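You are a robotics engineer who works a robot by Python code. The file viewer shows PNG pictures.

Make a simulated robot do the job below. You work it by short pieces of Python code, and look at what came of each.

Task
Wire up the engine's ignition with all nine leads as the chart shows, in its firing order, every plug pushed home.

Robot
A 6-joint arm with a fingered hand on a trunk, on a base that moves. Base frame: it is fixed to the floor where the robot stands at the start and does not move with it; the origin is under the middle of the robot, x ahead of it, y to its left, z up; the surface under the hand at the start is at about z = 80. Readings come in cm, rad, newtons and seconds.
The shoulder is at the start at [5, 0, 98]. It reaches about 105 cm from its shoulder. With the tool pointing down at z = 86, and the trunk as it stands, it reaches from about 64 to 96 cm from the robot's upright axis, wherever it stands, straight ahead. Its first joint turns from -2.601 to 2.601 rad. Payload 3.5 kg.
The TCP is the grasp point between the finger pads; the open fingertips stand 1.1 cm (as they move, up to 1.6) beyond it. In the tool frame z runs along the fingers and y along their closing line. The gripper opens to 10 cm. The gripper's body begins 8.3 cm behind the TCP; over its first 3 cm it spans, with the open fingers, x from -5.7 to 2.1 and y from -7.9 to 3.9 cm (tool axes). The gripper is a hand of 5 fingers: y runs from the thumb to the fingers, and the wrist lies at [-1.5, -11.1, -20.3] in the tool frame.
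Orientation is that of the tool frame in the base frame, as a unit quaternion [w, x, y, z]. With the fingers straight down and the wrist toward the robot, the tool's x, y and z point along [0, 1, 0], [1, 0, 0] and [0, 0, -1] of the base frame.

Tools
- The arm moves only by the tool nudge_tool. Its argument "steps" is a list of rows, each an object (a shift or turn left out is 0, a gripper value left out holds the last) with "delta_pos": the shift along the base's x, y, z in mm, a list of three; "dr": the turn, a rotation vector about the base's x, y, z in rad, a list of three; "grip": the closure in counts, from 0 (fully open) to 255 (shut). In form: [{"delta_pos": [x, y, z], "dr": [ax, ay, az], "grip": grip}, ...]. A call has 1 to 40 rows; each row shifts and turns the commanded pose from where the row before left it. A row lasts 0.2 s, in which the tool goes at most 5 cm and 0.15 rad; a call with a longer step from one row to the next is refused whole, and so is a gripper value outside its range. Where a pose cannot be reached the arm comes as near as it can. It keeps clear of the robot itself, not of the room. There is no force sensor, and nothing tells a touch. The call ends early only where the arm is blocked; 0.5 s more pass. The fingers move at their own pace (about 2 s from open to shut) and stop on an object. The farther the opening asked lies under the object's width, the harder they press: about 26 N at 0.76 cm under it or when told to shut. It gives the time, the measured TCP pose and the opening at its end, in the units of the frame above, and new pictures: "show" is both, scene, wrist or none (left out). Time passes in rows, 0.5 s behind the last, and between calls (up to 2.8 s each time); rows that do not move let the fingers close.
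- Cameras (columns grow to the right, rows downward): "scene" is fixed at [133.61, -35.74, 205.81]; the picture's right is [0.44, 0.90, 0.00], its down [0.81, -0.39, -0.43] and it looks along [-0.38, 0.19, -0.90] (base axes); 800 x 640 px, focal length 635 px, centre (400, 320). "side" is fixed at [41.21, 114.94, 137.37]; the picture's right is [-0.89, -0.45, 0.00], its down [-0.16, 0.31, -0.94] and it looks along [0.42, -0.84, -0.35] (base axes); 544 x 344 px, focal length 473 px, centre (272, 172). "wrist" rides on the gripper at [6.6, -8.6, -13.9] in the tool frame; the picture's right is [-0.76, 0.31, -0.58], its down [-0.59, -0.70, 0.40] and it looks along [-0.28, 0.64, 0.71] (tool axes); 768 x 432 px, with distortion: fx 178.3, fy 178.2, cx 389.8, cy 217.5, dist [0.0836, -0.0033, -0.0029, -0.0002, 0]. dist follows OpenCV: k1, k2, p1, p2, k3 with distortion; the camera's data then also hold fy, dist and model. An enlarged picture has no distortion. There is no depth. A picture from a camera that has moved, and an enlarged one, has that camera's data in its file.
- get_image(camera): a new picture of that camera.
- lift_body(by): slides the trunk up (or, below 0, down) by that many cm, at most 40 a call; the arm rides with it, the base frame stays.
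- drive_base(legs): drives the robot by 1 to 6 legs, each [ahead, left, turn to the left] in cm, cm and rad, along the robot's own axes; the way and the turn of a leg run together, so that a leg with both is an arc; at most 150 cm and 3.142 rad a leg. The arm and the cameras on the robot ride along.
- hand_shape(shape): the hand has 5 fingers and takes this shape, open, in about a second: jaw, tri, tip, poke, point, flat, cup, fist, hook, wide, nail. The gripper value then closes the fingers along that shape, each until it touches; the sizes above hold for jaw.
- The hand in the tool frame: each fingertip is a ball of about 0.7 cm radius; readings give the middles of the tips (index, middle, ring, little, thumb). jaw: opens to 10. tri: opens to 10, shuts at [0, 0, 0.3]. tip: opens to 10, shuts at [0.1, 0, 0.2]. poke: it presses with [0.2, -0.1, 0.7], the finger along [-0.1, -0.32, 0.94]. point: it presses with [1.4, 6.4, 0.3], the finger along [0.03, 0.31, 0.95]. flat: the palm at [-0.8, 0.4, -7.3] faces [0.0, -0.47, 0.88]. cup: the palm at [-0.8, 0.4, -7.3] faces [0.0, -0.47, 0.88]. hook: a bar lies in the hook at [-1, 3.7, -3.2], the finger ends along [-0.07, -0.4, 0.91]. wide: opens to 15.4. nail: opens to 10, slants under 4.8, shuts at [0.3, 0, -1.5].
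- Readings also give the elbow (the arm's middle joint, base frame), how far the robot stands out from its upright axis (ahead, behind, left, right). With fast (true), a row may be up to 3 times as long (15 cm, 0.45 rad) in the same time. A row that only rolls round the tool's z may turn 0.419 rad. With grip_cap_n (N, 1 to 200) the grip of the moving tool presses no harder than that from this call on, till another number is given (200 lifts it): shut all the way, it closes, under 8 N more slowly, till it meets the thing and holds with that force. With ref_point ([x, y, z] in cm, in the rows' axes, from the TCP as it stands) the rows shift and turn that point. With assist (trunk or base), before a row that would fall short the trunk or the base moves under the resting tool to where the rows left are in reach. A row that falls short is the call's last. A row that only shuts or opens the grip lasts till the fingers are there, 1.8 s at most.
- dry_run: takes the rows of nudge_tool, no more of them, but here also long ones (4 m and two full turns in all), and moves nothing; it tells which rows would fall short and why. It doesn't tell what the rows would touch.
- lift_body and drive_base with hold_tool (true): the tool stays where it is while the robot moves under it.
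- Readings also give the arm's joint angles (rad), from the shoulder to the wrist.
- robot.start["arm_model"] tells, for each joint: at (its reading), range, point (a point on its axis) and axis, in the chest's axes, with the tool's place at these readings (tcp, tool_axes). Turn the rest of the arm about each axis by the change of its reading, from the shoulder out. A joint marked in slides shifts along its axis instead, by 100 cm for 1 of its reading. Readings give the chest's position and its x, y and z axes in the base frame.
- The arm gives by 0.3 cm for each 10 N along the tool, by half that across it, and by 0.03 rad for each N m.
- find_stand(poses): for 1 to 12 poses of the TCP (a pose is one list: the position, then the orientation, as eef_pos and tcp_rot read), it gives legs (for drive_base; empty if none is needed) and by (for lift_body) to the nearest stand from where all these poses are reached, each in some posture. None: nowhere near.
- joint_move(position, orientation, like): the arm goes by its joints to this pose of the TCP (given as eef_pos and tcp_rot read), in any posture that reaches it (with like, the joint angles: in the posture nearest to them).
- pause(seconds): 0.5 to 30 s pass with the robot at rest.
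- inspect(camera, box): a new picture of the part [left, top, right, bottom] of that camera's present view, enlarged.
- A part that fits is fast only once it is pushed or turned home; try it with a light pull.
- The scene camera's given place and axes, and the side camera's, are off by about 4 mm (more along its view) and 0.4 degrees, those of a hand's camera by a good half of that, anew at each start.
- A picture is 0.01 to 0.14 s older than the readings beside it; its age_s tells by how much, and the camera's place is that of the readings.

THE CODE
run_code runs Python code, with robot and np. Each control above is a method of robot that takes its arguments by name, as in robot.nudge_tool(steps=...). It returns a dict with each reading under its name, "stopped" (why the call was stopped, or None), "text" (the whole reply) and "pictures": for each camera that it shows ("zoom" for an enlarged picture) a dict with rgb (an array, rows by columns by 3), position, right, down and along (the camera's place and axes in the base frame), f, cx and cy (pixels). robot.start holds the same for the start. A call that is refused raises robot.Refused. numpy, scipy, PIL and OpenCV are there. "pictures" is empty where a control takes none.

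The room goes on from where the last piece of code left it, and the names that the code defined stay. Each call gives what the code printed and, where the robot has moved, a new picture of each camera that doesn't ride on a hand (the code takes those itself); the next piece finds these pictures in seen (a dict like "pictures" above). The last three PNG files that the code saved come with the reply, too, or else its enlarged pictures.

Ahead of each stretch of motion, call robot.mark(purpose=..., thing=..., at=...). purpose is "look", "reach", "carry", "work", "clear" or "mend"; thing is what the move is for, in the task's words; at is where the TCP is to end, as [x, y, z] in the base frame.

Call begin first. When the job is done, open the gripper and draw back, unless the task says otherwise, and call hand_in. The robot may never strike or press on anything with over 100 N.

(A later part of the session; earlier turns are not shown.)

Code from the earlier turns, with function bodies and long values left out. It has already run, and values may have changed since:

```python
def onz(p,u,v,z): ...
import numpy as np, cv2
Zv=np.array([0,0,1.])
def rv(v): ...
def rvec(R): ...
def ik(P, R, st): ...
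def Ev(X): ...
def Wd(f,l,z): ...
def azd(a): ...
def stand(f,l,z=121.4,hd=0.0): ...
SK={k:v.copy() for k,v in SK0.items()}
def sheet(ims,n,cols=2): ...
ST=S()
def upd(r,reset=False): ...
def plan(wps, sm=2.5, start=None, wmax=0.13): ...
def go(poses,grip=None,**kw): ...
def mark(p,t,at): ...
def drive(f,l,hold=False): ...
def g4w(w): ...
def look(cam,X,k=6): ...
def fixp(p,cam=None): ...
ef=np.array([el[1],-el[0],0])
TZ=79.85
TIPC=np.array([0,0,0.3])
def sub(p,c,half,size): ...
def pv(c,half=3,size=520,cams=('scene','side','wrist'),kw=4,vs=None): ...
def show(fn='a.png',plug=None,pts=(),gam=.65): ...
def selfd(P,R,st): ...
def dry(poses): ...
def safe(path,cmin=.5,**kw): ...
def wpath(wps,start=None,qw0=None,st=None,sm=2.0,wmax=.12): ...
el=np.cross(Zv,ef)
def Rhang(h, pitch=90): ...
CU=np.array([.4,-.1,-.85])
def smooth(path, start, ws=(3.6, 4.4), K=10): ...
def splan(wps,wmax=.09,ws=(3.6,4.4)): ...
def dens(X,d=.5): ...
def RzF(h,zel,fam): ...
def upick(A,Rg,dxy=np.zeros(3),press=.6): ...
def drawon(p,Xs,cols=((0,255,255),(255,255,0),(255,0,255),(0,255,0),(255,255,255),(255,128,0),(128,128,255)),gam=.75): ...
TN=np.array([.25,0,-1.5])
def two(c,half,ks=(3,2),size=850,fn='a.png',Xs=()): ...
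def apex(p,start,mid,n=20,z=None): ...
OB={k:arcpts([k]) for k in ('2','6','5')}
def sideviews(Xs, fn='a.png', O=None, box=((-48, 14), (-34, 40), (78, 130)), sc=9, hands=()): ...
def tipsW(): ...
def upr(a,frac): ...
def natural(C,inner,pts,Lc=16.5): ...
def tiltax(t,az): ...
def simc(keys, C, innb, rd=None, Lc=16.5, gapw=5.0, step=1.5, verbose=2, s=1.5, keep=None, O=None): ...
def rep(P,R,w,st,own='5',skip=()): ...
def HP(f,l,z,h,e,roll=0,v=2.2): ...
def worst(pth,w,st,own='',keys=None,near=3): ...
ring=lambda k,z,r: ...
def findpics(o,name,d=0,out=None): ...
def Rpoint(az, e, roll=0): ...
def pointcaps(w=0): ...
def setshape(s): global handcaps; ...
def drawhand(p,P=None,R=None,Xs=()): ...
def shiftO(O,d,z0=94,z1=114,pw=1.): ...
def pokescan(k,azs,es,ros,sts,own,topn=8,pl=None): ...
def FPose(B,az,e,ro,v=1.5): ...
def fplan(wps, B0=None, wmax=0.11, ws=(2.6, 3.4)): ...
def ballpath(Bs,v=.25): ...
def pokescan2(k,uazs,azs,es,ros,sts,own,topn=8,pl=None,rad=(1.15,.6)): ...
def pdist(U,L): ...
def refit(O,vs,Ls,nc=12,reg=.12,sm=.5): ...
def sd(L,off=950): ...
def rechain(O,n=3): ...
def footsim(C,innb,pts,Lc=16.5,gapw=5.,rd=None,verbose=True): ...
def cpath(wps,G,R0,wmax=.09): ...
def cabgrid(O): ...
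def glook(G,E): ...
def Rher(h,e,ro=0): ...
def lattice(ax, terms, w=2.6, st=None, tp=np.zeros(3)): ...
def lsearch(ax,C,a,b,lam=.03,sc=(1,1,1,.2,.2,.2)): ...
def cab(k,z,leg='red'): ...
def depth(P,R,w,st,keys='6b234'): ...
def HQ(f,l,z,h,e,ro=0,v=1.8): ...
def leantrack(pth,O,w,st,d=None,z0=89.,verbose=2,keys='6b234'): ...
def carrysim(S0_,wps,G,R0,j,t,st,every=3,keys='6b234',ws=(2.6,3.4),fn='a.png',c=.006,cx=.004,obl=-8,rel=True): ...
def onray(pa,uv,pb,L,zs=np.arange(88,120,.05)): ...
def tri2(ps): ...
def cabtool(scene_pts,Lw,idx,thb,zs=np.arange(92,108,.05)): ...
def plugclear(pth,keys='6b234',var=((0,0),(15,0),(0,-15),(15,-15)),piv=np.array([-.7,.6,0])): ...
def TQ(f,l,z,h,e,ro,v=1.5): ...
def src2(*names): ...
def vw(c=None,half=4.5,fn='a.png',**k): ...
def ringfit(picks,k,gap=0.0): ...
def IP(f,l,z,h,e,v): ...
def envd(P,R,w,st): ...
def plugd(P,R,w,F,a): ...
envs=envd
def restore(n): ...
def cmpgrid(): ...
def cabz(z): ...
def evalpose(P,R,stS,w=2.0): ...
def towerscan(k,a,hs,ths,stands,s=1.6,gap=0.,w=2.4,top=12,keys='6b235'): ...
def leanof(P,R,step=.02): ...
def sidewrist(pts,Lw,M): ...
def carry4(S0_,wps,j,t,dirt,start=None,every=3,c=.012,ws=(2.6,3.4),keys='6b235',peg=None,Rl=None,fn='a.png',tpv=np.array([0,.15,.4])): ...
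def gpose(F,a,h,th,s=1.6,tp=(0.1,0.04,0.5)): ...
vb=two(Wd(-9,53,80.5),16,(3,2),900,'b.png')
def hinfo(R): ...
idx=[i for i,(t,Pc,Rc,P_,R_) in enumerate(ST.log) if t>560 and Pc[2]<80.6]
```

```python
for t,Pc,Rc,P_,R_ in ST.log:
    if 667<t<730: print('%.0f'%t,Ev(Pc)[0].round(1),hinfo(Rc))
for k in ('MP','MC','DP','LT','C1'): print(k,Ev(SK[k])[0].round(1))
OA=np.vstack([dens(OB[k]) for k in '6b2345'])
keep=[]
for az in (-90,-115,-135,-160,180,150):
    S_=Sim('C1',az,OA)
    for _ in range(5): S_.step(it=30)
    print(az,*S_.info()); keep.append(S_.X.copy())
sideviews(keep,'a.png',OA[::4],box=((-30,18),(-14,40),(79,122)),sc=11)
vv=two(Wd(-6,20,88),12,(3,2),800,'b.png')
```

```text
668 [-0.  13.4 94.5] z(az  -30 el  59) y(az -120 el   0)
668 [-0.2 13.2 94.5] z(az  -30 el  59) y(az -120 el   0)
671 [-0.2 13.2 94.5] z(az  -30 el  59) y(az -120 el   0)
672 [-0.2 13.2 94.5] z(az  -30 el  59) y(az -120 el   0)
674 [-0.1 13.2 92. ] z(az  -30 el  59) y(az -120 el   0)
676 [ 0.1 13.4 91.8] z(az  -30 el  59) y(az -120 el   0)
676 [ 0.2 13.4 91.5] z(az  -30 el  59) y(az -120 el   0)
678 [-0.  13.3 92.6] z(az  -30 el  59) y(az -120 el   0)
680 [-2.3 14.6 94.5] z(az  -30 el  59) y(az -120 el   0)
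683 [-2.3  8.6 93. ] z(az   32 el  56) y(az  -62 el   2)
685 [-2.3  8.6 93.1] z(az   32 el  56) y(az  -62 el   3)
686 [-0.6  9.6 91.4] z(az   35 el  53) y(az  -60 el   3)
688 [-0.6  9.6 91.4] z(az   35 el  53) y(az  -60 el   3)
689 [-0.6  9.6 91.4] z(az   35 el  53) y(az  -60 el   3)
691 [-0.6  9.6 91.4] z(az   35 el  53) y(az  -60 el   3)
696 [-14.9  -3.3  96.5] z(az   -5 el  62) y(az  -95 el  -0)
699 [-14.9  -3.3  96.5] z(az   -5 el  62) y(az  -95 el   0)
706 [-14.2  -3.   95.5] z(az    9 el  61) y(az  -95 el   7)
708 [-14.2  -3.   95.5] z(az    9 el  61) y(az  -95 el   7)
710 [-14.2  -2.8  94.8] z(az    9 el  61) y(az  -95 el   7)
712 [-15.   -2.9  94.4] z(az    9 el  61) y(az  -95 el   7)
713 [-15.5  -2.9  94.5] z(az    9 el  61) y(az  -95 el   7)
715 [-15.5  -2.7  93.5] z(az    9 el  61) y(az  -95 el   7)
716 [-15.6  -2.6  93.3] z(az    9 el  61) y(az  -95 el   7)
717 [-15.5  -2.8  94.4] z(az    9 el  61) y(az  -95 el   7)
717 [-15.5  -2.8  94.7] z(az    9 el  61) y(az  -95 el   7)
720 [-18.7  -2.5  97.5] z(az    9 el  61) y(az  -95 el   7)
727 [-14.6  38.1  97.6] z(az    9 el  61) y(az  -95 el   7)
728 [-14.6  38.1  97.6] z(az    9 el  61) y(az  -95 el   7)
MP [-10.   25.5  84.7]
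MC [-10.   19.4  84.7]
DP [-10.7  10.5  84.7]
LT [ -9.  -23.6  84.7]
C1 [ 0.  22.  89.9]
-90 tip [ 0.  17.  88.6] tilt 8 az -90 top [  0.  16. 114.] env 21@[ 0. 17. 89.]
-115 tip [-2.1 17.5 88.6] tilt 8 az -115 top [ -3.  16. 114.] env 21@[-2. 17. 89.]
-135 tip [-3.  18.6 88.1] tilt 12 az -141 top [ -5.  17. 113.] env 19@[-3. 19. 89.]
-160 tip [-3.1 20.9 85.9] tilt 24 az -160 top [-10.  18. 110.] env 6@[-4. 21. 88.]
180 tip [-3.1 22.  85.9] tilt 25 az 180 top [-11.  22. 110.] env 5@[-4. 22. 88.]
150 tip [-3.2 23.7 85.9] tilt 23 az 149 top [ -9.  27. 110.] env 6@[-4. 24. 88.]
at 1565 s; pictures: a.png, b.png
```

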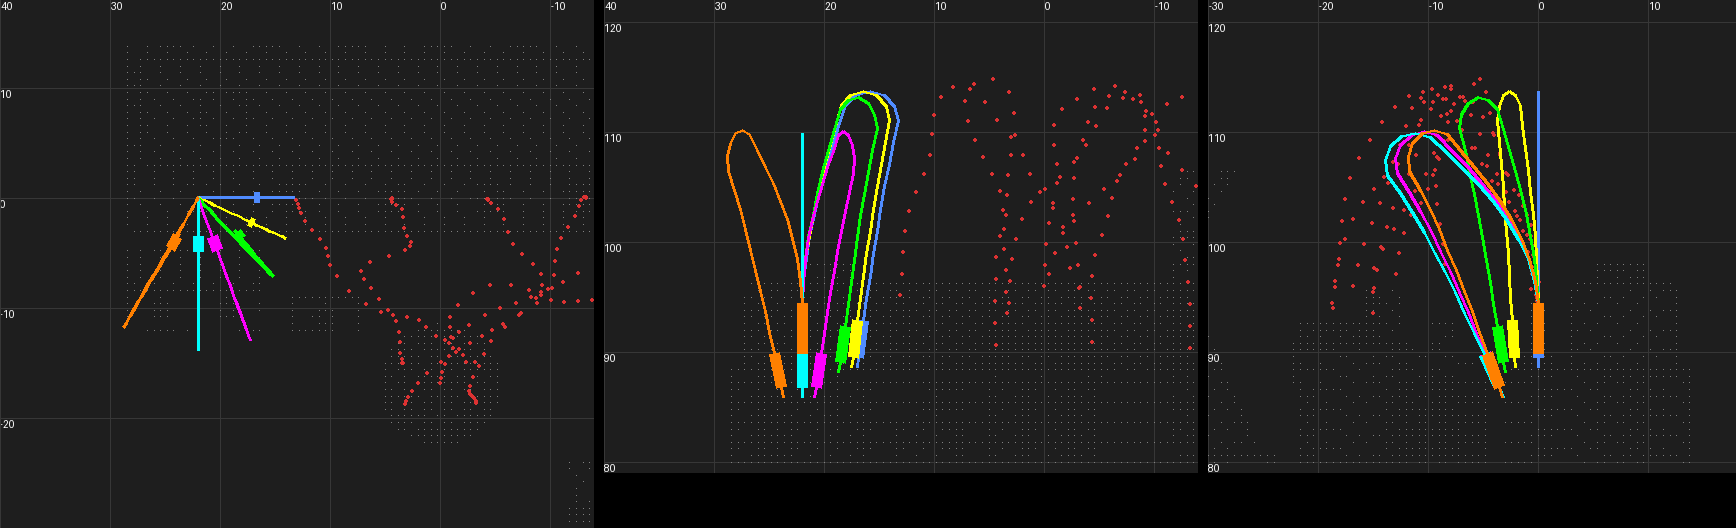

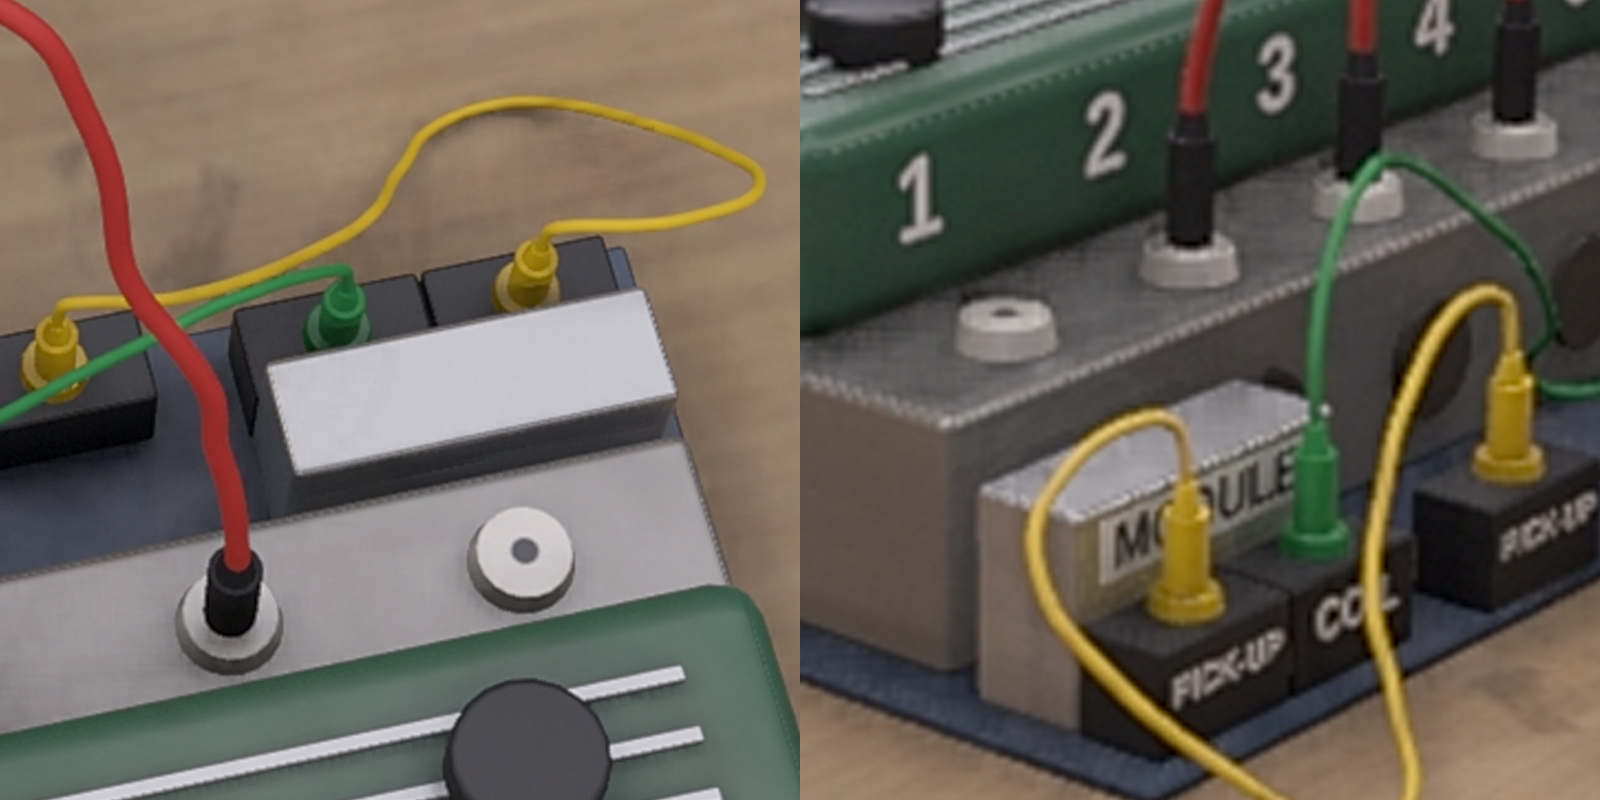

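```python
pb=vb[0]
Mid=onz(pb,470,430,TZ+.35)
A1,h1,U1=apex(pb,[(600,765),(640,800)],Mid,n=20)
pb2=fixp(look('scene',A1,6)); pb2=sub(pb2,A1-azd(h1)*2,5,800); sheet([drawon(pb2,[U1,[A1],[A1-azd(h1)*s for s in (1,2,3,4,5)]])],'a.png',1)
def Rrev(h,pitch=0): return Rhang(h+180,-2-pitch)
R_=Rrev(20,90); print(hinfo(R_),hinfo(Rrev(20,0)))
keyp=[('pick',np.array([A1[0],A1[1],TZ+.6])-Rrev(h1)@TN,Rrev(h1)),('lift',Wd(-7,50,112),Rrev(h1,88)),('peg',Wd(0,19.7,118),Rrev(-10,88)),('pegrel',Wd(-6,18,117),Rrev(-10,88)),
 ('push',SK['C1']+Zv*2.5,RzF(-20,60,'B')),('red',Wd(-1,17.5,91.4),RzF(0,60,'B')),('T1',SK['T1']+Zv*1.8,RzF(-43,60,'B')),('T1b',SK['T1']+Zv*1.8,RzF(0,60,'B'))]
for sf,sl in ((-80,55),(-84,50),(-86,45),(-88,40),(-84,40)):
    stS=stand(sf,sl,121,-.028); print(sf,sl)
    for n,P_,R_ in keyp:
        print('   ',n,[q[3:].round(2).tolist() for q in ik(P_,R_,stS)],round(selfd(P_,R_,stS),1))
```

```text
apex [ 5.55 56.92 80.2 ] h 10.7 len 15.5
z(az   20 el  -2) y(az -160 el -88) z(az   20 el  88) y(az   20 el  -2)
-80 55
    pick [[0.25, 0.25, -0.61, -0.39], [0.25, -2.89, 0.61, 2.75]] 4.6
    lift [[0.06, 2.77, -1.1, -2.71], [0.06, -0.37, 1.1, 0.43]] 4.6
    peg [[0.18, 2.76, -0.93, -2.67], [0.18, -0.38, 0.93, 0.47]] 4.7
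    pegrel [[0.15, 2.7, -0.99, -2.6], [0.15, -0.44, 0.99, 0.54]] 4.5
    push [[0.24, -0.79, -1.08, 2.08], [0.24, 2.35, 1.08, -1.06]] 7.0
    red [[0.22, -0.6, -0.76, 1.65], [0.22, 2.54, 0.76, -1.5]] 6.9
    T1 [[0.2, -0.79, -1.13, 2.1], [0.2, 2.35, 1.13, -1.04]] 7.0
    T1b [[0.15, -0.22, -0.62, 1.06], [0.15, 2.92, 0.62, -2.08]] 6.4
-84 50
    pick [[0.29, 0.18, -0.61, -0.27], [0.29, -2.97, 0.61, 2.87]] 4.8
    lift [[0.08, 2.86, -1.05, -2.81], [0.08, -0.28, 1.05, 0.33]] 4.8
    peg [[0.19, 2.85, -0.9, -2.78], [0.19, -0.29, 0.9, 0.36]] 4.9
    pegrel [[0.15, 2.79, -0.95, -2.71], [0.15, -0.35, 0.95, 0.43]] 4.7
    push [[0.27, -0.8, -1.15, 2.14], [0.27, 2.34, 1.15, -1.0]] 7.0
    red [[0.23, -0.65, -0.82, 1.74], [0.23, 2.49, 0.82, -1.4]] 6.9
    T1 [[0.2, -0.8, -1.19, 2.17], [0.2, 2.34, 1.19, -0.97]] 6.9
    T1b [[0.14, -0.33, -0.65, 1.23], [0.14, 2.81, 0.65, -1.91]] 6.6
-86 45
    pick [[0.31, 0.1, -0.61, -0.16], [0.31, -3.04, 0.61, 2.98]] 4.9
    lift [[0.1, 2.95, -1.02, -2.91], [0.1, -0.2, 1.02, 0.23]] 5.1
    peg [[0.19, 2.93, -0.88, -2.88], [0.19, -0.21, 0.88, 0.26]] 5.2
    pegrel [[0.15, 2.87, -0.93, -2.81], [0.15, -0.27, 0.93, 0.33]] 5.0
    push [[0.28, -0.81, -1.2, 2.19], [0.28, 2.33, 1.2, -0.95]] 6.9
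    red [[0.24, -0.69, -0.86, 1.82], [0.24, 2.45, 0.86, -1.32]] 7.0
    T1 [[0.19, -0.81, -1.25, 2.23], [0.19, 2.33, 1.25, -0.91]] 6.9
    T1b [[0.13, -0.42, -0.68, 1.36], [0.13, 2.72, 0.68, -1.78]] 6.7
-88 40
    pick [[0.33, 0.04, -0.61, -0.05], [0.33, -3.11, 0.61, 3.09]] 5.1
    lift [[0.12, 3.03, -1.0, -3.01], [0.12, -0.11, 1.0, 0.14]] 5.3
    peg [[0.19, 3.01, -0.87, -2.98], [0.19, -0.13, 0.87, 0.16]] 5.4
    pegrel [[0.14, 2.96, -0.91, -2.92], [0.14, -0.18, 0.91, 0.22]] 5.2
    push [[0.29, -0.81, -1.25, 2.24], [0.29, 2.33, 1.25, -0.9]] 6.9
    red [[0.25, -0.72, -0.91, 1.89], [0.25, 2.42, 0.91, -1.25]] 7.0
    T1 [[0.19, -0.82, -1.31, 2.29], [0.19, 2.32, 1.31, -0.85]] 6.8
    T1b [[0.12, -0.5, -0.71, 1.48], [0.12, 2.64, 0.71, -1.66]] 6.8
-84 40
    pick [[0.3, 0.03, -0.6, -0.04], [0.3, -3.11, 0.6, 3.1]] 5.1
    lift [[0.08, 3.03, -1.02, -3.02], [0.08, -0.11, 1.02, 0.13]] 5.3
    peg [[0.15, 2.99, -0.88, -2.96], [0.15, -0.15, 0.88, 0.18]] 5.3
    pegrel [[0.11, 2.94, -0.93, -2.89], [0.11, -0.2, 0.93, 0.25]] 5.1
    push [[0.25, -0.82, -1.24, 2.24], [0.25, 2.33, 1.24, -0.9]] 6.9
    red [[0.21, -0.72, -0.9, 1.89], [0.21, 2.42, 0.9, -1.25]] 7.0
    T1 [[0.16, -0.82, -1.28, 2.28], [0.16, 2.32, 1.28, -0.86]] 6.8
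    T1b [[0.08, -0.48, -0.69, 1.44], [0.08, 2.66, 0.69, -1.7]] 6.8
at 1565 s; pictures: a.png
```

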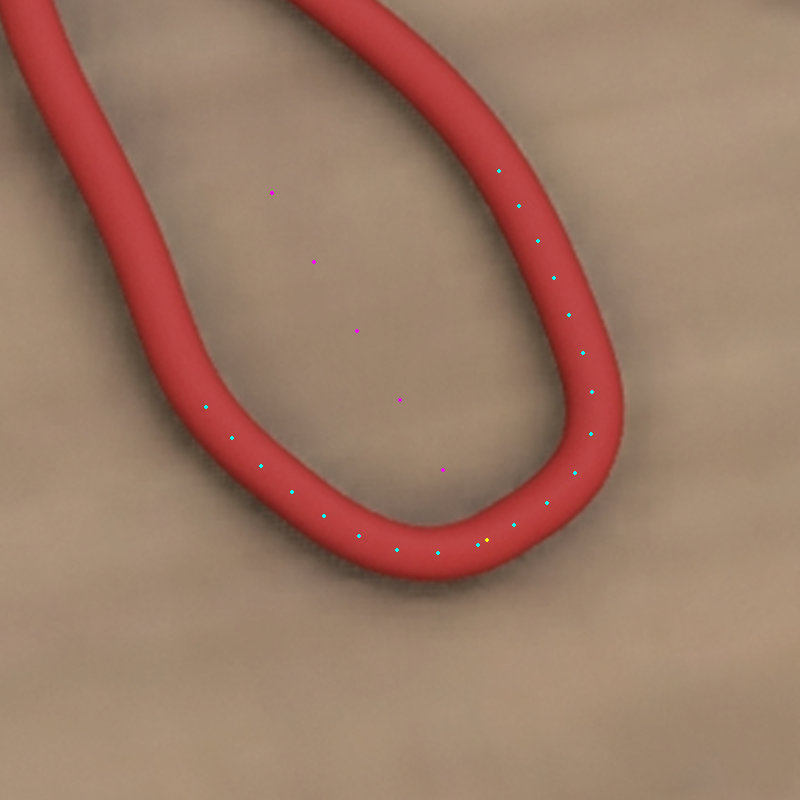

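```python
print(hinfo(ST.Rc))
st=ST.st
Ra=Rher(14,66,-6); Rb=Rher(12,78,-2); Rc_=Rher(14,86,0)
wps=[(Wd(-20.6,-3.2,95.4),rv(rvec(Ra@ST.Rc.T)*.5)@ST.Rc,0.9),(Wd(-23,-3.0,98),Ra,1.6),(Wd(-25.5,-1.5,101.5),Rb,2.2),(Wd(-27,0.5,103.5),Rc_,2.2)]
pth=plan(wps,sm=2.5,wmax=.1)
print(len(pth),worst(pth,2.7,st,keys=list('6b2345')))
for P_,R_ in pth: print(Ev(P_)[0].round(1),envs(P_,R_,2.7,st),plugd(P_,R_,2.7,SK['T4'],-Zv),ik(P_,R_,st)[0][3:].round(2))
Pe,Re=pth[-1]; s0=Ev([st[0],st[1],0])[0]
for u in np.linspace(0,1,9):
    d=(np.array([-84,50,0])-s0*[1,1,0])*u; stS=stand(s0[0]+d[0],s0[1]+d[1],121,st[2]); P_=Pe+ef*d[0]+el*d[1]
    print(Ev(P_)[0].round(0),envs(P_,Re,2.7,stS),min((v_,k) for k,v_ in worst([(P_,Re)],2.7,stS,keys=list('6b2345')).items()))
```

```text
z(az    9 el  60) y(az  -63 el -10)
11 {'6': (5.9, 'idx', 0), 'b': (2.4, 'thb', 0), '2': (2.7, 'idx', 0), '3': (5.5, 'thb', 0), '4': (0.5, 'idx', 1), '5': (3.1, 'thb', 0)}
[-19.1  -3.1  94.4] 0.1 idx (0.21, 'idx') [ 0.02 -0.8  -0.66  1.68]
[-19.6  -3.1  94.7] 0.0 idx (0.11, 'idx') [ 0.02 -0.8  -0.7   1.69]
[-20.3  -3.1  95.2] 0.2 idx (0.22, 'idx') [ 0.02 -0.8  -0.76  1.71]
[-21.1  -3.1  96. ] 1.0 idx (0.73, 'idx') [ 0.01 -0.79 -0.84  1.73]
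[-22.1  -3.1  97.1] 2.1 idx (1.84, 'idx') [ 0.01 -0.78 -0.92  1.73]
[-23.2  -2.8  98.3] 3.5 idx (3.26, 'idx') [ 0.01 -0.75 -1.01  1.71]
[-24.2  -2.3  99.7] 5.0 idx (4.83, 'idx') [ 0.01 -0.71 -1.13  1.65]
[-25.3  -1.5 101.2] 6.3 mid (6.49, 'idx') [ 0.02 -0.67 -1.26  1.57]
[-26.2  -0.5 102.5] 7.1 mid (8.08, 'idx') [ 0.03 -0.64 -1.37  1.5 ]
[-26.8   0.2 103.2] 7.8 mid (9.09, 'idx') [ 0.03 -0.63 -1.43  1.46]
[-27.    0.5 103.5] 8.0 mid (9.44, 'idx') [ 0.03 -0.63 -1.45  1.44]
[-27.   1. 104.] 8.0 mid ((7.7, 'idx', 0), '4')
[-26.   6. 104.] 9.1 idx ((7.8, 'idx', 0), '5')
[-26.  12. 104.] 10.5 idx ((9.7, 'idx', 0), '5')
[-25.  17. 104.] 13.9 idx ((13.5, 'idx', 0), '5')
[-25.  23. 104.] 18.4 idx ((17.6, 'plm', 0), '2')
[-24.  28. 104.] 19.3 idx ((20.9, 'plm', 0), '2')
[-24.  34. 104.] 19.8 idx ((24.8, 'plm', 0), '2')
[-23.  39. 104.] 21.7 idx ((29.1, 'plm', 0), '2')
[-22.  45. 104.] 25.7 idx ((33.7, 'plm', 0), '2')
at 1565 s; pictures: none, as the robot has not moved
```

```python
wps=[(Wd(-20.4,-3.7,95.3),rv(rvec(Ra@ST.Rc.T)*.6)@ST.Rc,0.9),(Wd(-22.6,-3.9,98),Rher(14,70,-5),1.6),(Wd(-24.8,-2,101.3),Rher(13,80,-2),2.2),(Wd(-26,0.5,103),Rher(18,87,0),2.2)]
pth=plan(wps,sm=2.5,wmax=.1)
print(worst(pth,2.7,st,keys=list('6b2345')),[plugd(P_,R_,2.7,SK['T4'],-Zv)[0] for P_,R_ in pth[:4]],[ik(P_,R_,st)[0][3].round(3) for P_,R_ in pth])
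assert dry(pth)
mark('clear','red plug of lead 4',pth[-1][0]); go(pth)
v=two(SK['T4']+Zv*1.5,3.5,(6,6),700,'a.png',[[SK['T4']+Zv*s for s in (0,2.35,3.3)]])
A1=onz(pb2,510,527,TZ+.35); print(Ev(A1))
mark('reach','bend of red lead 1',A1)
drive(-83,51)
```

```text
{'6': (5.9, 'idx', 0), 'b': (2.4, 'thb', 0), '2': (2.7, 'idx', 0), '3': (5.5, 'thb', 0), '4': (0.6, 'idx', 0), '5': (3.1, 'thb', 0)} [0.26, 0.3, 0.57, 1.07] [np.float64(0.021), np.float64(0.021), np.float64(0.021), np.float64(0.021), np.float64(0.021), np.float64(0.023), np.float64(0.027), np.float64(0.032), np.float64(0.036), np.float64(0.038), np.float64(0.039)]
t 1567.7 P [ 73.56 -18.92 102.96] E [-26.112   0.422 102.96 ] err [-0.127 -0.049 -0.04 ] rerr [ 0.002 -0.008 -0.004] w 2.94 stopped None
   q [ 0.147  1.613  0.     0.038 -0.614 -1.41   1.379] stand [-88.612   5.866 121.03 ] -0.028 idx [0.08 2.03 0.37] thb [-0.04 -2.08  0.3 ]
[[ 5.453 57.258 80.2  ]]
t 1570.6 P [ 89.43  21.86 103.07] E [-20.227  43.784 103.07 ] err [0. 0. 0.] rerr [0. 0. 0.] w 2.94 stopped None
   q [ 0.147  1.611  0.     0.04  -0.618 -1.417  1.375] stand [-82.766  49.434 120.96 ] -0.029 idx [0.08 2.03 0.37] thb [-0.04 -2.08  0.3 ]
at 1571 s; pictures: scene, side, a.png
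```

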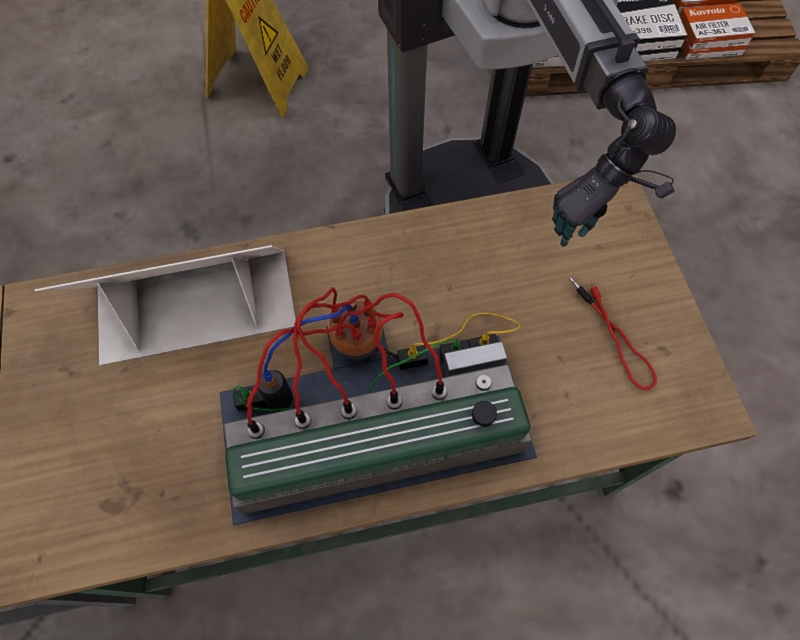

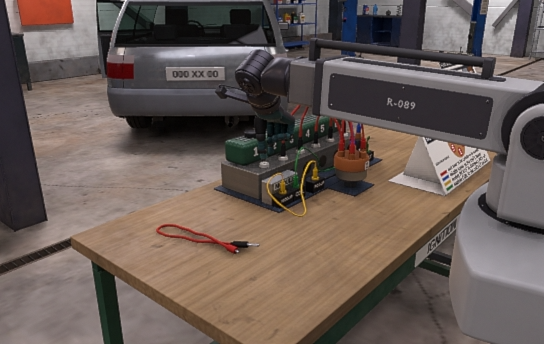

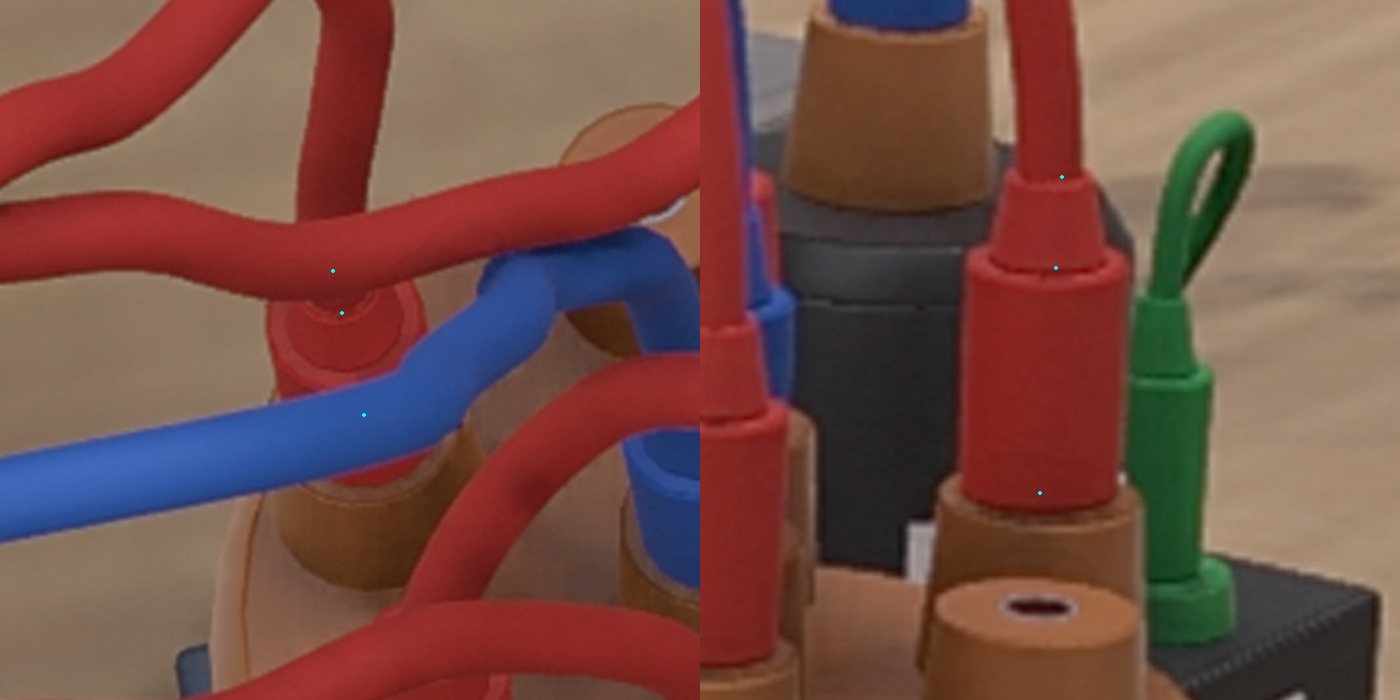

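```python
upd(robot.hand_shape(shape='nail')); setshape('nail'); st=ST.st
h1=11.; Rg=Rrev(h1); Pg=np.array([A1[0],A1[1],TZ+.6])-Rg@TN
pth=plan([(Pg+Zv*7-azd(h1)*2,Rg,3.2),(Pg+Zv*1.7,Rg,1.6)],sm=3,wmax=.14)
assert safe(pth,.5,w=2.0)
mark('reach','bend of red lead 1',Pg); go(pth,grip=g4w(2.0),grip_cap_n=20)
print(ST.tips[[0,4]],[Ev(t)[0].round(2) for t in tipsW()])
pv(A1+Zv*.8,3,620,kw=5); show('a.png',pts=[A1]+tipsW())
```

```text
rows 17 clear (19.5, 'pMP', 'mid', 3) qmargin (np.float64(0.208), 0, array([ 0.14,  1.61,  0.  ,  0.04, -0.62, -1.4 ,  1.36])) jump 0.21 qend [ 0.17  1.29  0.    0.27  0.16 -0.63 -0.25]
   self 4.74
t 1575.2 P [117.75  28.53  80.49] E [ 5.745 56.897 80.49 ] err [ 0.158 -0.168 -0.161] rerr [ 0.005  0.002 -0.004] w 2.03 stopped None
   q [ 0.169  1.292  0.     0.272  0.168 -0.625 -0.25 ] stand [-82.578  49.335 121.04 ] -0.029 idx [ 0.29  1.74 -1.41] thb [ 0.28 -1.87 -1.52]
[[ 0.29  1.74 -1.41]
 [ 0.28 -1.87 -1.52]] [array([ 7.16, 57.63, 82.12]), array([ 3.61, 56.93, 82.1 ])]
at 1575 s; pictures: scene, side, a.png
```

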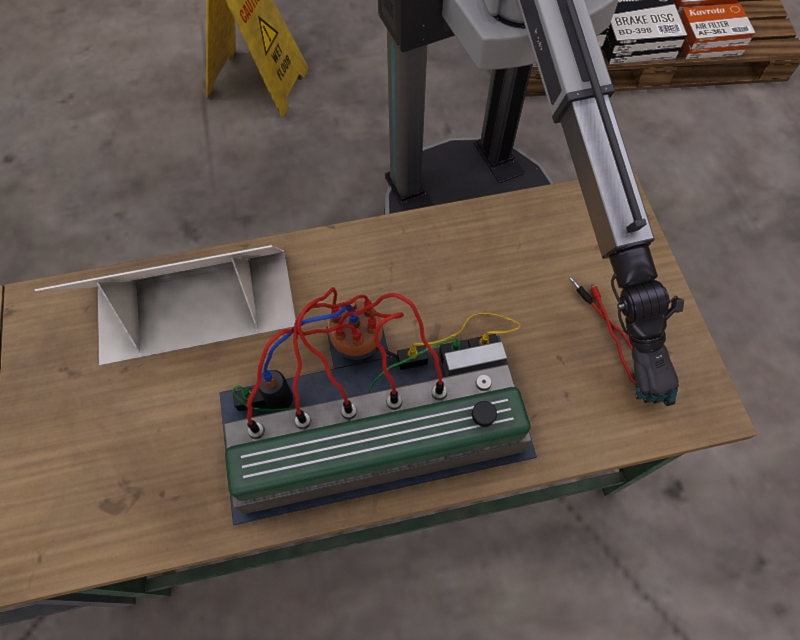

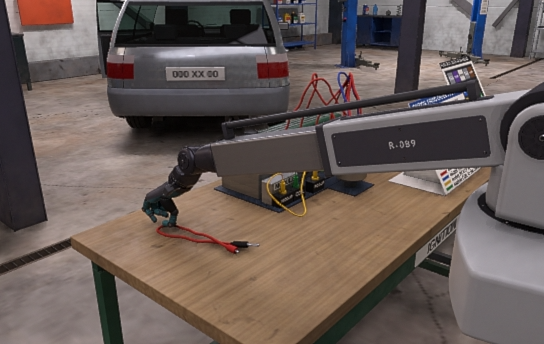

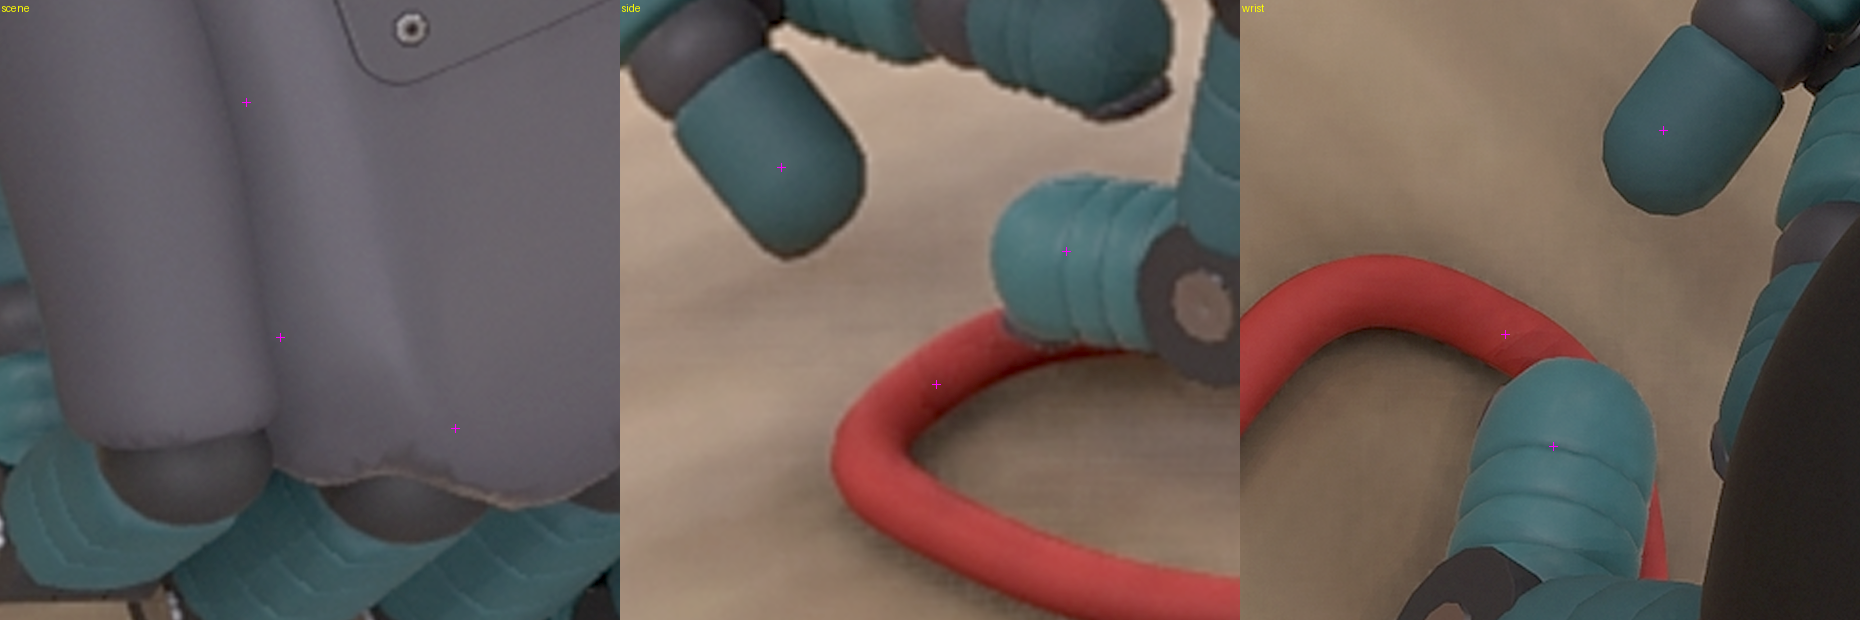

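```python
upick(A1,Rg,press=.62)
pv(A1+Zv*.5,2.4,700,kw=5,cams=('side','wrist')); show('a.png',pts=[A1]+tipsW())
```

```text
t 1576.5 P [117.67  28.47  79.36] E [ 5.681 56.82  79.36 ] err [ 0.016 -0.19   0.352] rerr [ 0.006 -0.002 -0.005] w 2.14 stopped None
   q [ 0.169  1.276  0.     0.276  0.175 -0.607 -0.257] stand [-82.775  49.339 121.01 ] -0.029 idx [ 0.34  1.81 -1.54] thb [ 0.25 -1.66 -1.61]
[80.967 80.91 ]
t 1577.6 P [117.74  28.51  79.16] E [ 5.74  56.875 79.16 ] err [ 0.086 -0.15   0.152] rerr [ 0.004 -0.002 -0.005] w 0.47 stopped None
   q [ 0.169  1.276  0.     0.276  0.173 -0.609 -0.255] stand [-82.792  49.325 121.   ] -0.029 idx [ 0.31  0.8  -1.58] thb [ 0.2  -1.1  -1.56]
at 1578 s; pictures: scene, side, a.png
```

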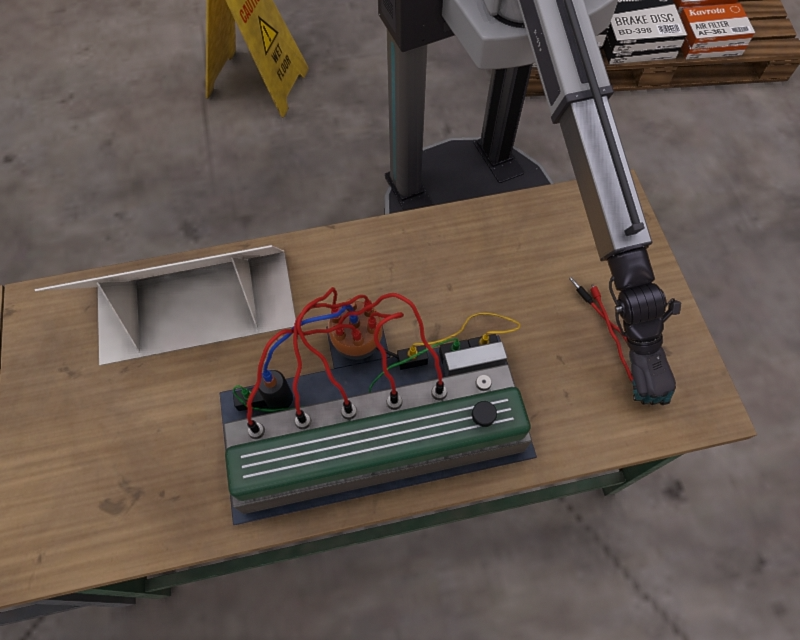

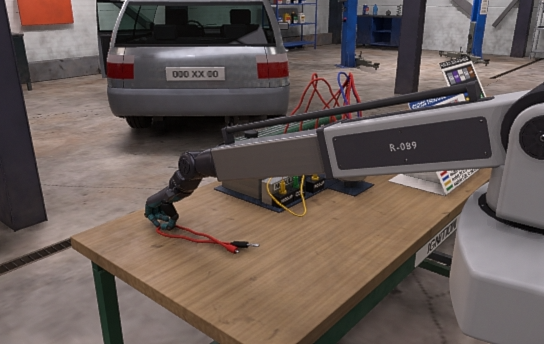

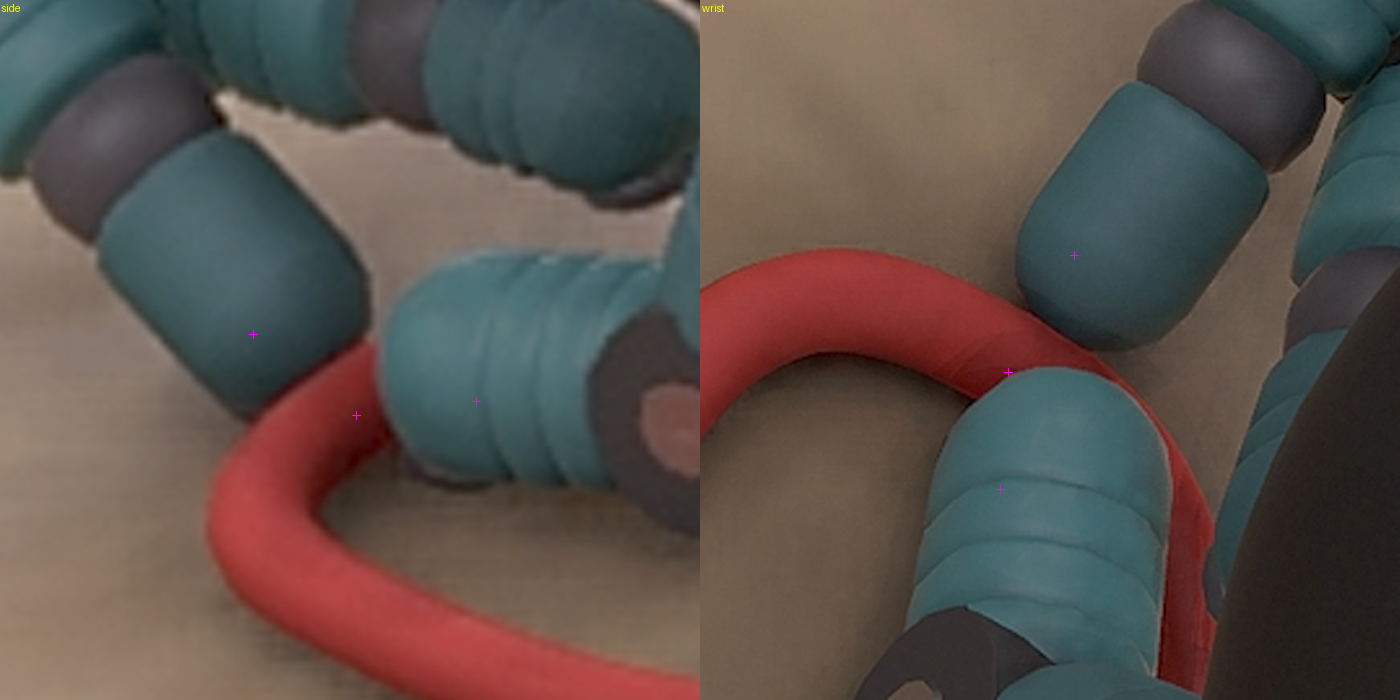

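```python
st=ST.st
print(np.linalg.norm(onz(pb,232,146,TZ+.7)-A1),np.linalg.norm(onz(pb,364,187,TZ+.8)-A1))
Ks=[(Wd(5.5,57,81.7),Rrev(11,4)),(Wd(3.8,55.5,92),Rrev(9,30)),(Wd(-0.5,52,104),Rrev(5,60)),(Wd(-3,46,116),Rrev(0,84)),(Wd(-1.5,34,123.5),Rrev(-8,88)),(Wd(1.0,21.5,123.5),Rrev(-12,88))]
for P_,R_ in Ks: print([q[[0,1,3,4,5,6]].round(2).tolist() for q in ik(P_,R_,st)])
```

```text
28.907700274698403 25.377928344210428
[[0.17, 1.29, 0.26, 0.2, -0.56, -0.29], [0.17, 1.29, 0.26, -2.94, 0.56, 2.86]]
[[0.2, 1.29, 0.16, 1.0, -0.17, -1.04], [0.2, 1.29, 0.16, -2.15, 0.17, 2.1]]
[[0.24, 1.26, 0.09, 2.88, -0.48, -2.89], [0.24, 1.26, 0.09, -0.26, 0.48, 0.25]]
[[0.32, 1.31, 0.08, 3.02, -0.85, -3.0], [0.32, 1.31, 0.08, -0.12, 0.85, 0.14]]
[[0.47, 1.42, 0.11, 3.01, -0.8, -2.97], [0.47, 1.42, 0.11, -0.14, 0.8, 0.17]]
[[0.63, 1.44, 0.17, 2.91, -0.8, -2.85], [0.63, 1.44, 0.17, -0.23, 0.8, 0.29]]
at 1578 s; pictures: none, as the robot has not moved
```

```python
wps=[(Wd(5.6,57,81.7),(.17,-.56,-.25),.8),(Wd(3.8,55.5,92),(.02,-.06,-.06),2.6),(Wd(-0.5,52,104),(-.1,.48,.1),3.0),(Wd(-3,46,116),(-.12,.85,.14),3.0),(Wd(-1.5,34,123.5),(-.14,.8,.17),2.8),(Wd(0.8,22.5,123.5),(-.23,.8,.29),2.2)]
pth=wpath(wps,sm=0,wmax=.11); pth=smooth(pth,(ST.Pc,ST.Rc),(3.6,4.4))
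for P_,R_ in pth[::2]: print(Ev(P_)[0].round(1),hinfo(R_),min(ik(P_,R_,st),key=lambda q:abs(q[4]))[3:].round(2))
print(len(pth),worst(pth,.6,st,keys=list('6b2345')),safe(pth,.5,w=.6))
```

```text
[ 5.6 57.  79. ] z(az   11 el  88) y(az   11 el  -2) [ 0.27  0.17 -0.6  -0.26]
[ 5.6 57.  79.3] z(az   10 el  88) y(az   11 el  -2) [ 0.27  0.17 -0.6  -0.26]
[ 5.6 57.  80.2] z(az    8 el  86) y(az   11 el  -4) [ 0.27  0.17 -0.58 -0.25]
[ 5.4 56.8 82.2] z(az    4 el  82) y(az   10 el  -8) [ 0.25  0.16 -0.51 -0.24]
[ 4.9 56.4 85.6] z(az    1 el  74) y(az    8 el -16) [ 0.21  0.14 -0.37 -0.2 ]
[ 4.  55.7 89.9] z(az    1 el  63) y(az    6 el -27) [ 0.17  0.12 -0.17 -0.17]
[ 2.8 54.7 94.6] z(az    1 el  51) y(az    4 el -39) [ 0.14 -0.18  0.05  0.15]
[ 1.1 53.2 99.5] z(az    1 el  39) y(az    3 el -51) [ 0.11 -0.08  0.27  0.06]
[ -0.4  51.4 104.6] z(az    1 el  27) y(az    2 el -63) [ 0.09 -0.1   0.48  0.1 ]
[ -1.6  49.  109.7] z(az    1 el  17) y(az    0 el -73) [ 0.08 -0.11  0.65  0.12]
[ -2.4  45.9 114.4] z(az   -0 el   8) y(az   -1 el -82) [ 0.08 -0.12  0.77  0.14]
[ -2.4  42.  118.2] z(az   -3 el   3) y(az   -3 el -87) [ 0.09 -0.13  0.82  0.15]
[ -1.9  37.6 121. ] z(az   -6 el   1) y(az   -2 el -89) [ 0.1  -0.14  0.82  0.17]
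[ -1.2  33.1 122.8] z(az   -8 el   0) y(az    2 el -90) [ 0.11 -0.16  0.8   0.19]
[ -0.4  28.7 123.4] z(az  -10 el   0) y(az   -8 el -90) [ 0.13 -0.18  0.8   0.23]
[  0.3  25.1 123.5] z(az  -11 el   0) y(az  -38 el -90) [ 0.15 -0.21  0.8   0.26]
[  0.7  23.  123.5] z(az  -11 el   0) y(az  -47 el -90) [ 0.16 -0.23  0.8   0.28]
[  0.8  22.5 123.5] z(az  -11 el   0) y(az  -49 el -90) [ 0.16 -0.23  0.8   0.29]
rows 36 clear (17.38, 'pMP', 'boom', 35) qmargin (np.float64(0.283), 0, array([ 0.17,  1.27,  0.  ,  0.27,  0.17, -0.6 , -0.26])) jump 0.39 qend [ 0.62  1.44  0.    0.16 -0.23  0.8   0.29]
   self 4.81
DRY: would fall short: row 13, 14, 15, 16, 17, 18, 19, 20 (row 13: the arm can't take that pose from this posture; short by 1.3 cm and 0.052 rad; another posture of the arm reaches the last pose; with assist the robot looks for a place from which the rows are in reach)
fingertips at the last pose, as now bent (base frame): [[103.7, -2.8, 124.2], [101.6, -3.2, 122.2], [100.2, -4.3, 121.8], [99.1, -4.7, 121.8], [103.6, -3.0, 122.4]]
36 {'6': (24.2, 'boom', 35), 'b': (21.4, 'boom', 35), '2': (12.1, 'fln', 35), '3': (14.3, 'fln', 34), '4': (22.6, 'boom', 35), '5': (19.5, 'boom', 35)} False
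at 1578 s; pictures: scene, side
```

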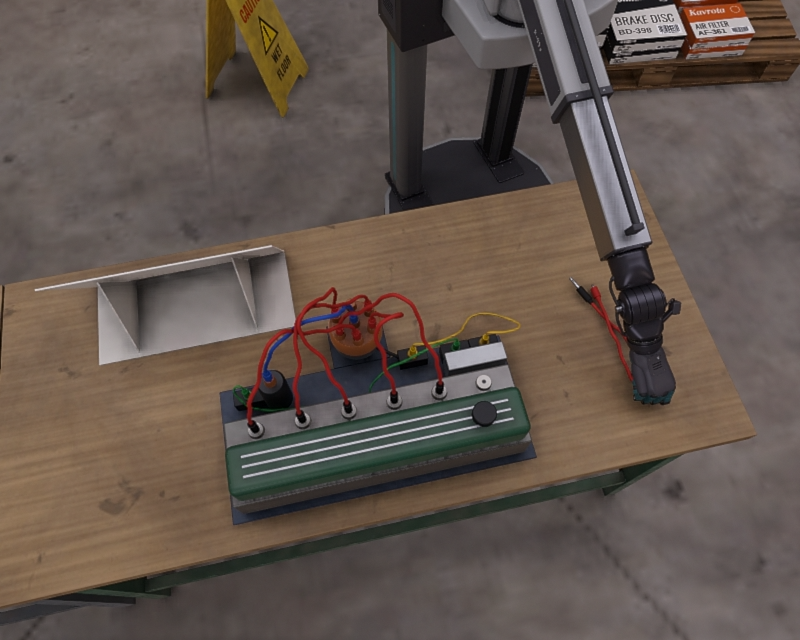

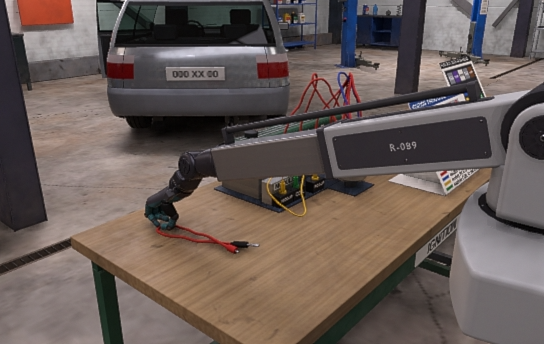

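```python
def liftp(h2,h3,h4,h5,h6,vm=2.0):
    wps=[(Wd(5.6,57,81.7),Rrev(12,3),.8),(Wd(5.0,55,86),Rrev((12+h2)/2+2,15),2.4),(Wd(3.5,52.5,92),Rrev(h2,30),vm),(Wd(1.5,50,98),Rrev((h2+h3)/2+1,45),vm),(Wd(-0.5,48,104),Rrev(h3,60),2.6),(Wd(-3,43,116),Rrev(h4,83),3.0),(Wd(-1.5,33,123.5),Rrev(h5,86),2.8),(Wd(0.8,22.5,123.5),Rrev(h6,86),2.2)]
    return splan(wps,wmax=.1)
pth=liftp(21,17,12,5,0)
for P_,R_ in pth[::2]: print(Ev(P_)[0].round(1),hinfo(R_),ik(P_,R_,st)[0][3:].round(2))
print(len(pth),worst(pth,.6,st,keys=list('6b2345')),safe(pth,.5,w=.6))
for h_ in (0,-6):
  for X_ in ((0,19.8,117.5),(0,16,117.2),(-5,16,117)):
    R_=Rrev(h_,86); print(h_,X_,worst([(Wd(*X_),R_)],2,st,keys=['2','3']),ik(Wd(*X_),R_,st)[0][3:].round(2))
```

```text
[ 5.6 57.  79. ] z(az   11 el  88) y(az   11 el  -2) [ 0.27  0.17 -0.6  -0.26]
[ 5.6 57.  79.2] z(az   11 el  88) y(az   11 el  -2) [ 0.27  0.17 -0.6  -0.26]
[ 5.6 57.  80.1] z(az   12 el  87) y(az   12 el  -3) [ 0.27  0.19 -0.59 -0.29]
[ 5.5 56.6 81.9] z(az   14 el  83) y(az   13 el  -7) [ 0.25  0.27 -0.55 -0.38]
[ 5.1 55.6 84.6] z(az   17 el  77) y(az   16 el -13) [ 0.23  0.49 -0.49 -0.62]
[ 4.5 54.2 88. ] z(az   19 el  68) y(az   19 el -22) [ 0.2   0.84 -0.44 -0.99]
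[ 3.6 52.7 91.4] z(az   20 el  59) y(az   20 el -31) [ 0.18  1.23 -0.44 -1.38]
[ 2.5 51.3 94.9] z(az   20 el  51) y(az   20 el -39) [ 0.16  1.59 -0.47 -1.71]
[ 1.3 49.9 98.6] z(az   19 el  42) y(az   20 el -48) [ 0.14  1.91 -0.53 -2.01]
[  0.   48.3 102.8] z(az   18 el  32) y(az   18 el -58) [ 0.12  2.2  -0.62 -2.25]
[ -1.2  46.4 107.6] z(az   15 el  21) y(az   16 el -69) [ 0.1   2.41 -0.73 -2.42]
[ -2.1  44.1 112.5] z(az   13 el  12) y(az   14 el -78) [ 0.1   2.56 -0.83 -2.52]
[ -2.4  40.9 116.9] z(az   11 el   6) y(az   12 el -84) [ 0.1   2.63 -0.88 -2.56]
[ -2.1  37.  120.3] z(az    8 el   3) y(az    9 el -87) [ 0.11  2.65 -0.88 -2.56]
[ -1.4  32.7 122.5] z(az    5 el   2) y(az    6 el -88) [ 0.12  2.65 -0.86 -2.54]
[ -0.5  28.6 123.4] z(az    3 el   2) y(az    3 el -88) [ 0.14  2.64 -0.86 -2.52]
[  0.2  25.  123.5] z(az    1 el   2) y(az    1 el -88) [ 0.16  2.63 -0.86 -2.51]
[  0.7  23.  123.5] z(az    0 el   2) y(az    0 el -88) [ 0.17  2.63 -0.86 -2.51]
[  0.8  22.5 123.5] z(az    0 el   2) y(az    0 el -88) [ 0.17  2.63 -0.86 -2.51]
rows 38 clear (16.32, 'pMP', 'boom', 13) qmargin (np.float64(0.208), 27, array([ 0.54,  1.41,  0.  ,  0.12,  2.65, -0.87, -2.55])) jump 0.2 qend [ 0.68  1.45  0.    0.17  2.63 -0.86 -2.51]
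   self 4.46
38 {'6': (21.8, 'boom', 37), 'b': (18.1, 'boom', 37), '2': (9.7, 'fln', 36), '3': (12.0, 'fln', 37), '4': (19.0, 'boom', 36), '5': (16.8, 'boom', 36)} True
0 (0, 19.8, 117.5) {'2': (6.0, 'plm', 0), '3': (8.3, 'plm', 0)} [ 0.19  2.63 -0.95 -2.51]
0 (0, 16, 117.2) {'2': (2.9, 'plm', 0), '3': (5.0, 'lit', 0)} [ 0.21  2.59 -0.98 -2.46]
0 (-5, 16, 117) {'2': (3.6, 'lit', 0), '3': (5.9, 'lit', 0)} [ 0.17  2.56 -1.01 -2.43]
-6 (0, 19.8, 117.5) {'2': (7.0, 'lit', 0), '3': (8.9, 'lit', 0)} [ 0.18  2.75 -0.9  -2.66]
-6 (0, 16, 117.2) {'2': (3.7, 'lit', 0), '3': (5.4, 'lit', 0)} [ 0.2   2.7  -0.92 -2.6 ]
-6 (-5, 16, 117) {'2': (4.2, 'lit', 0), '3': (6.5, 'lit', 0)} [ 0.16  2.67 -0.95 -2.57]
at 1578 s; pictures: scene, side
```

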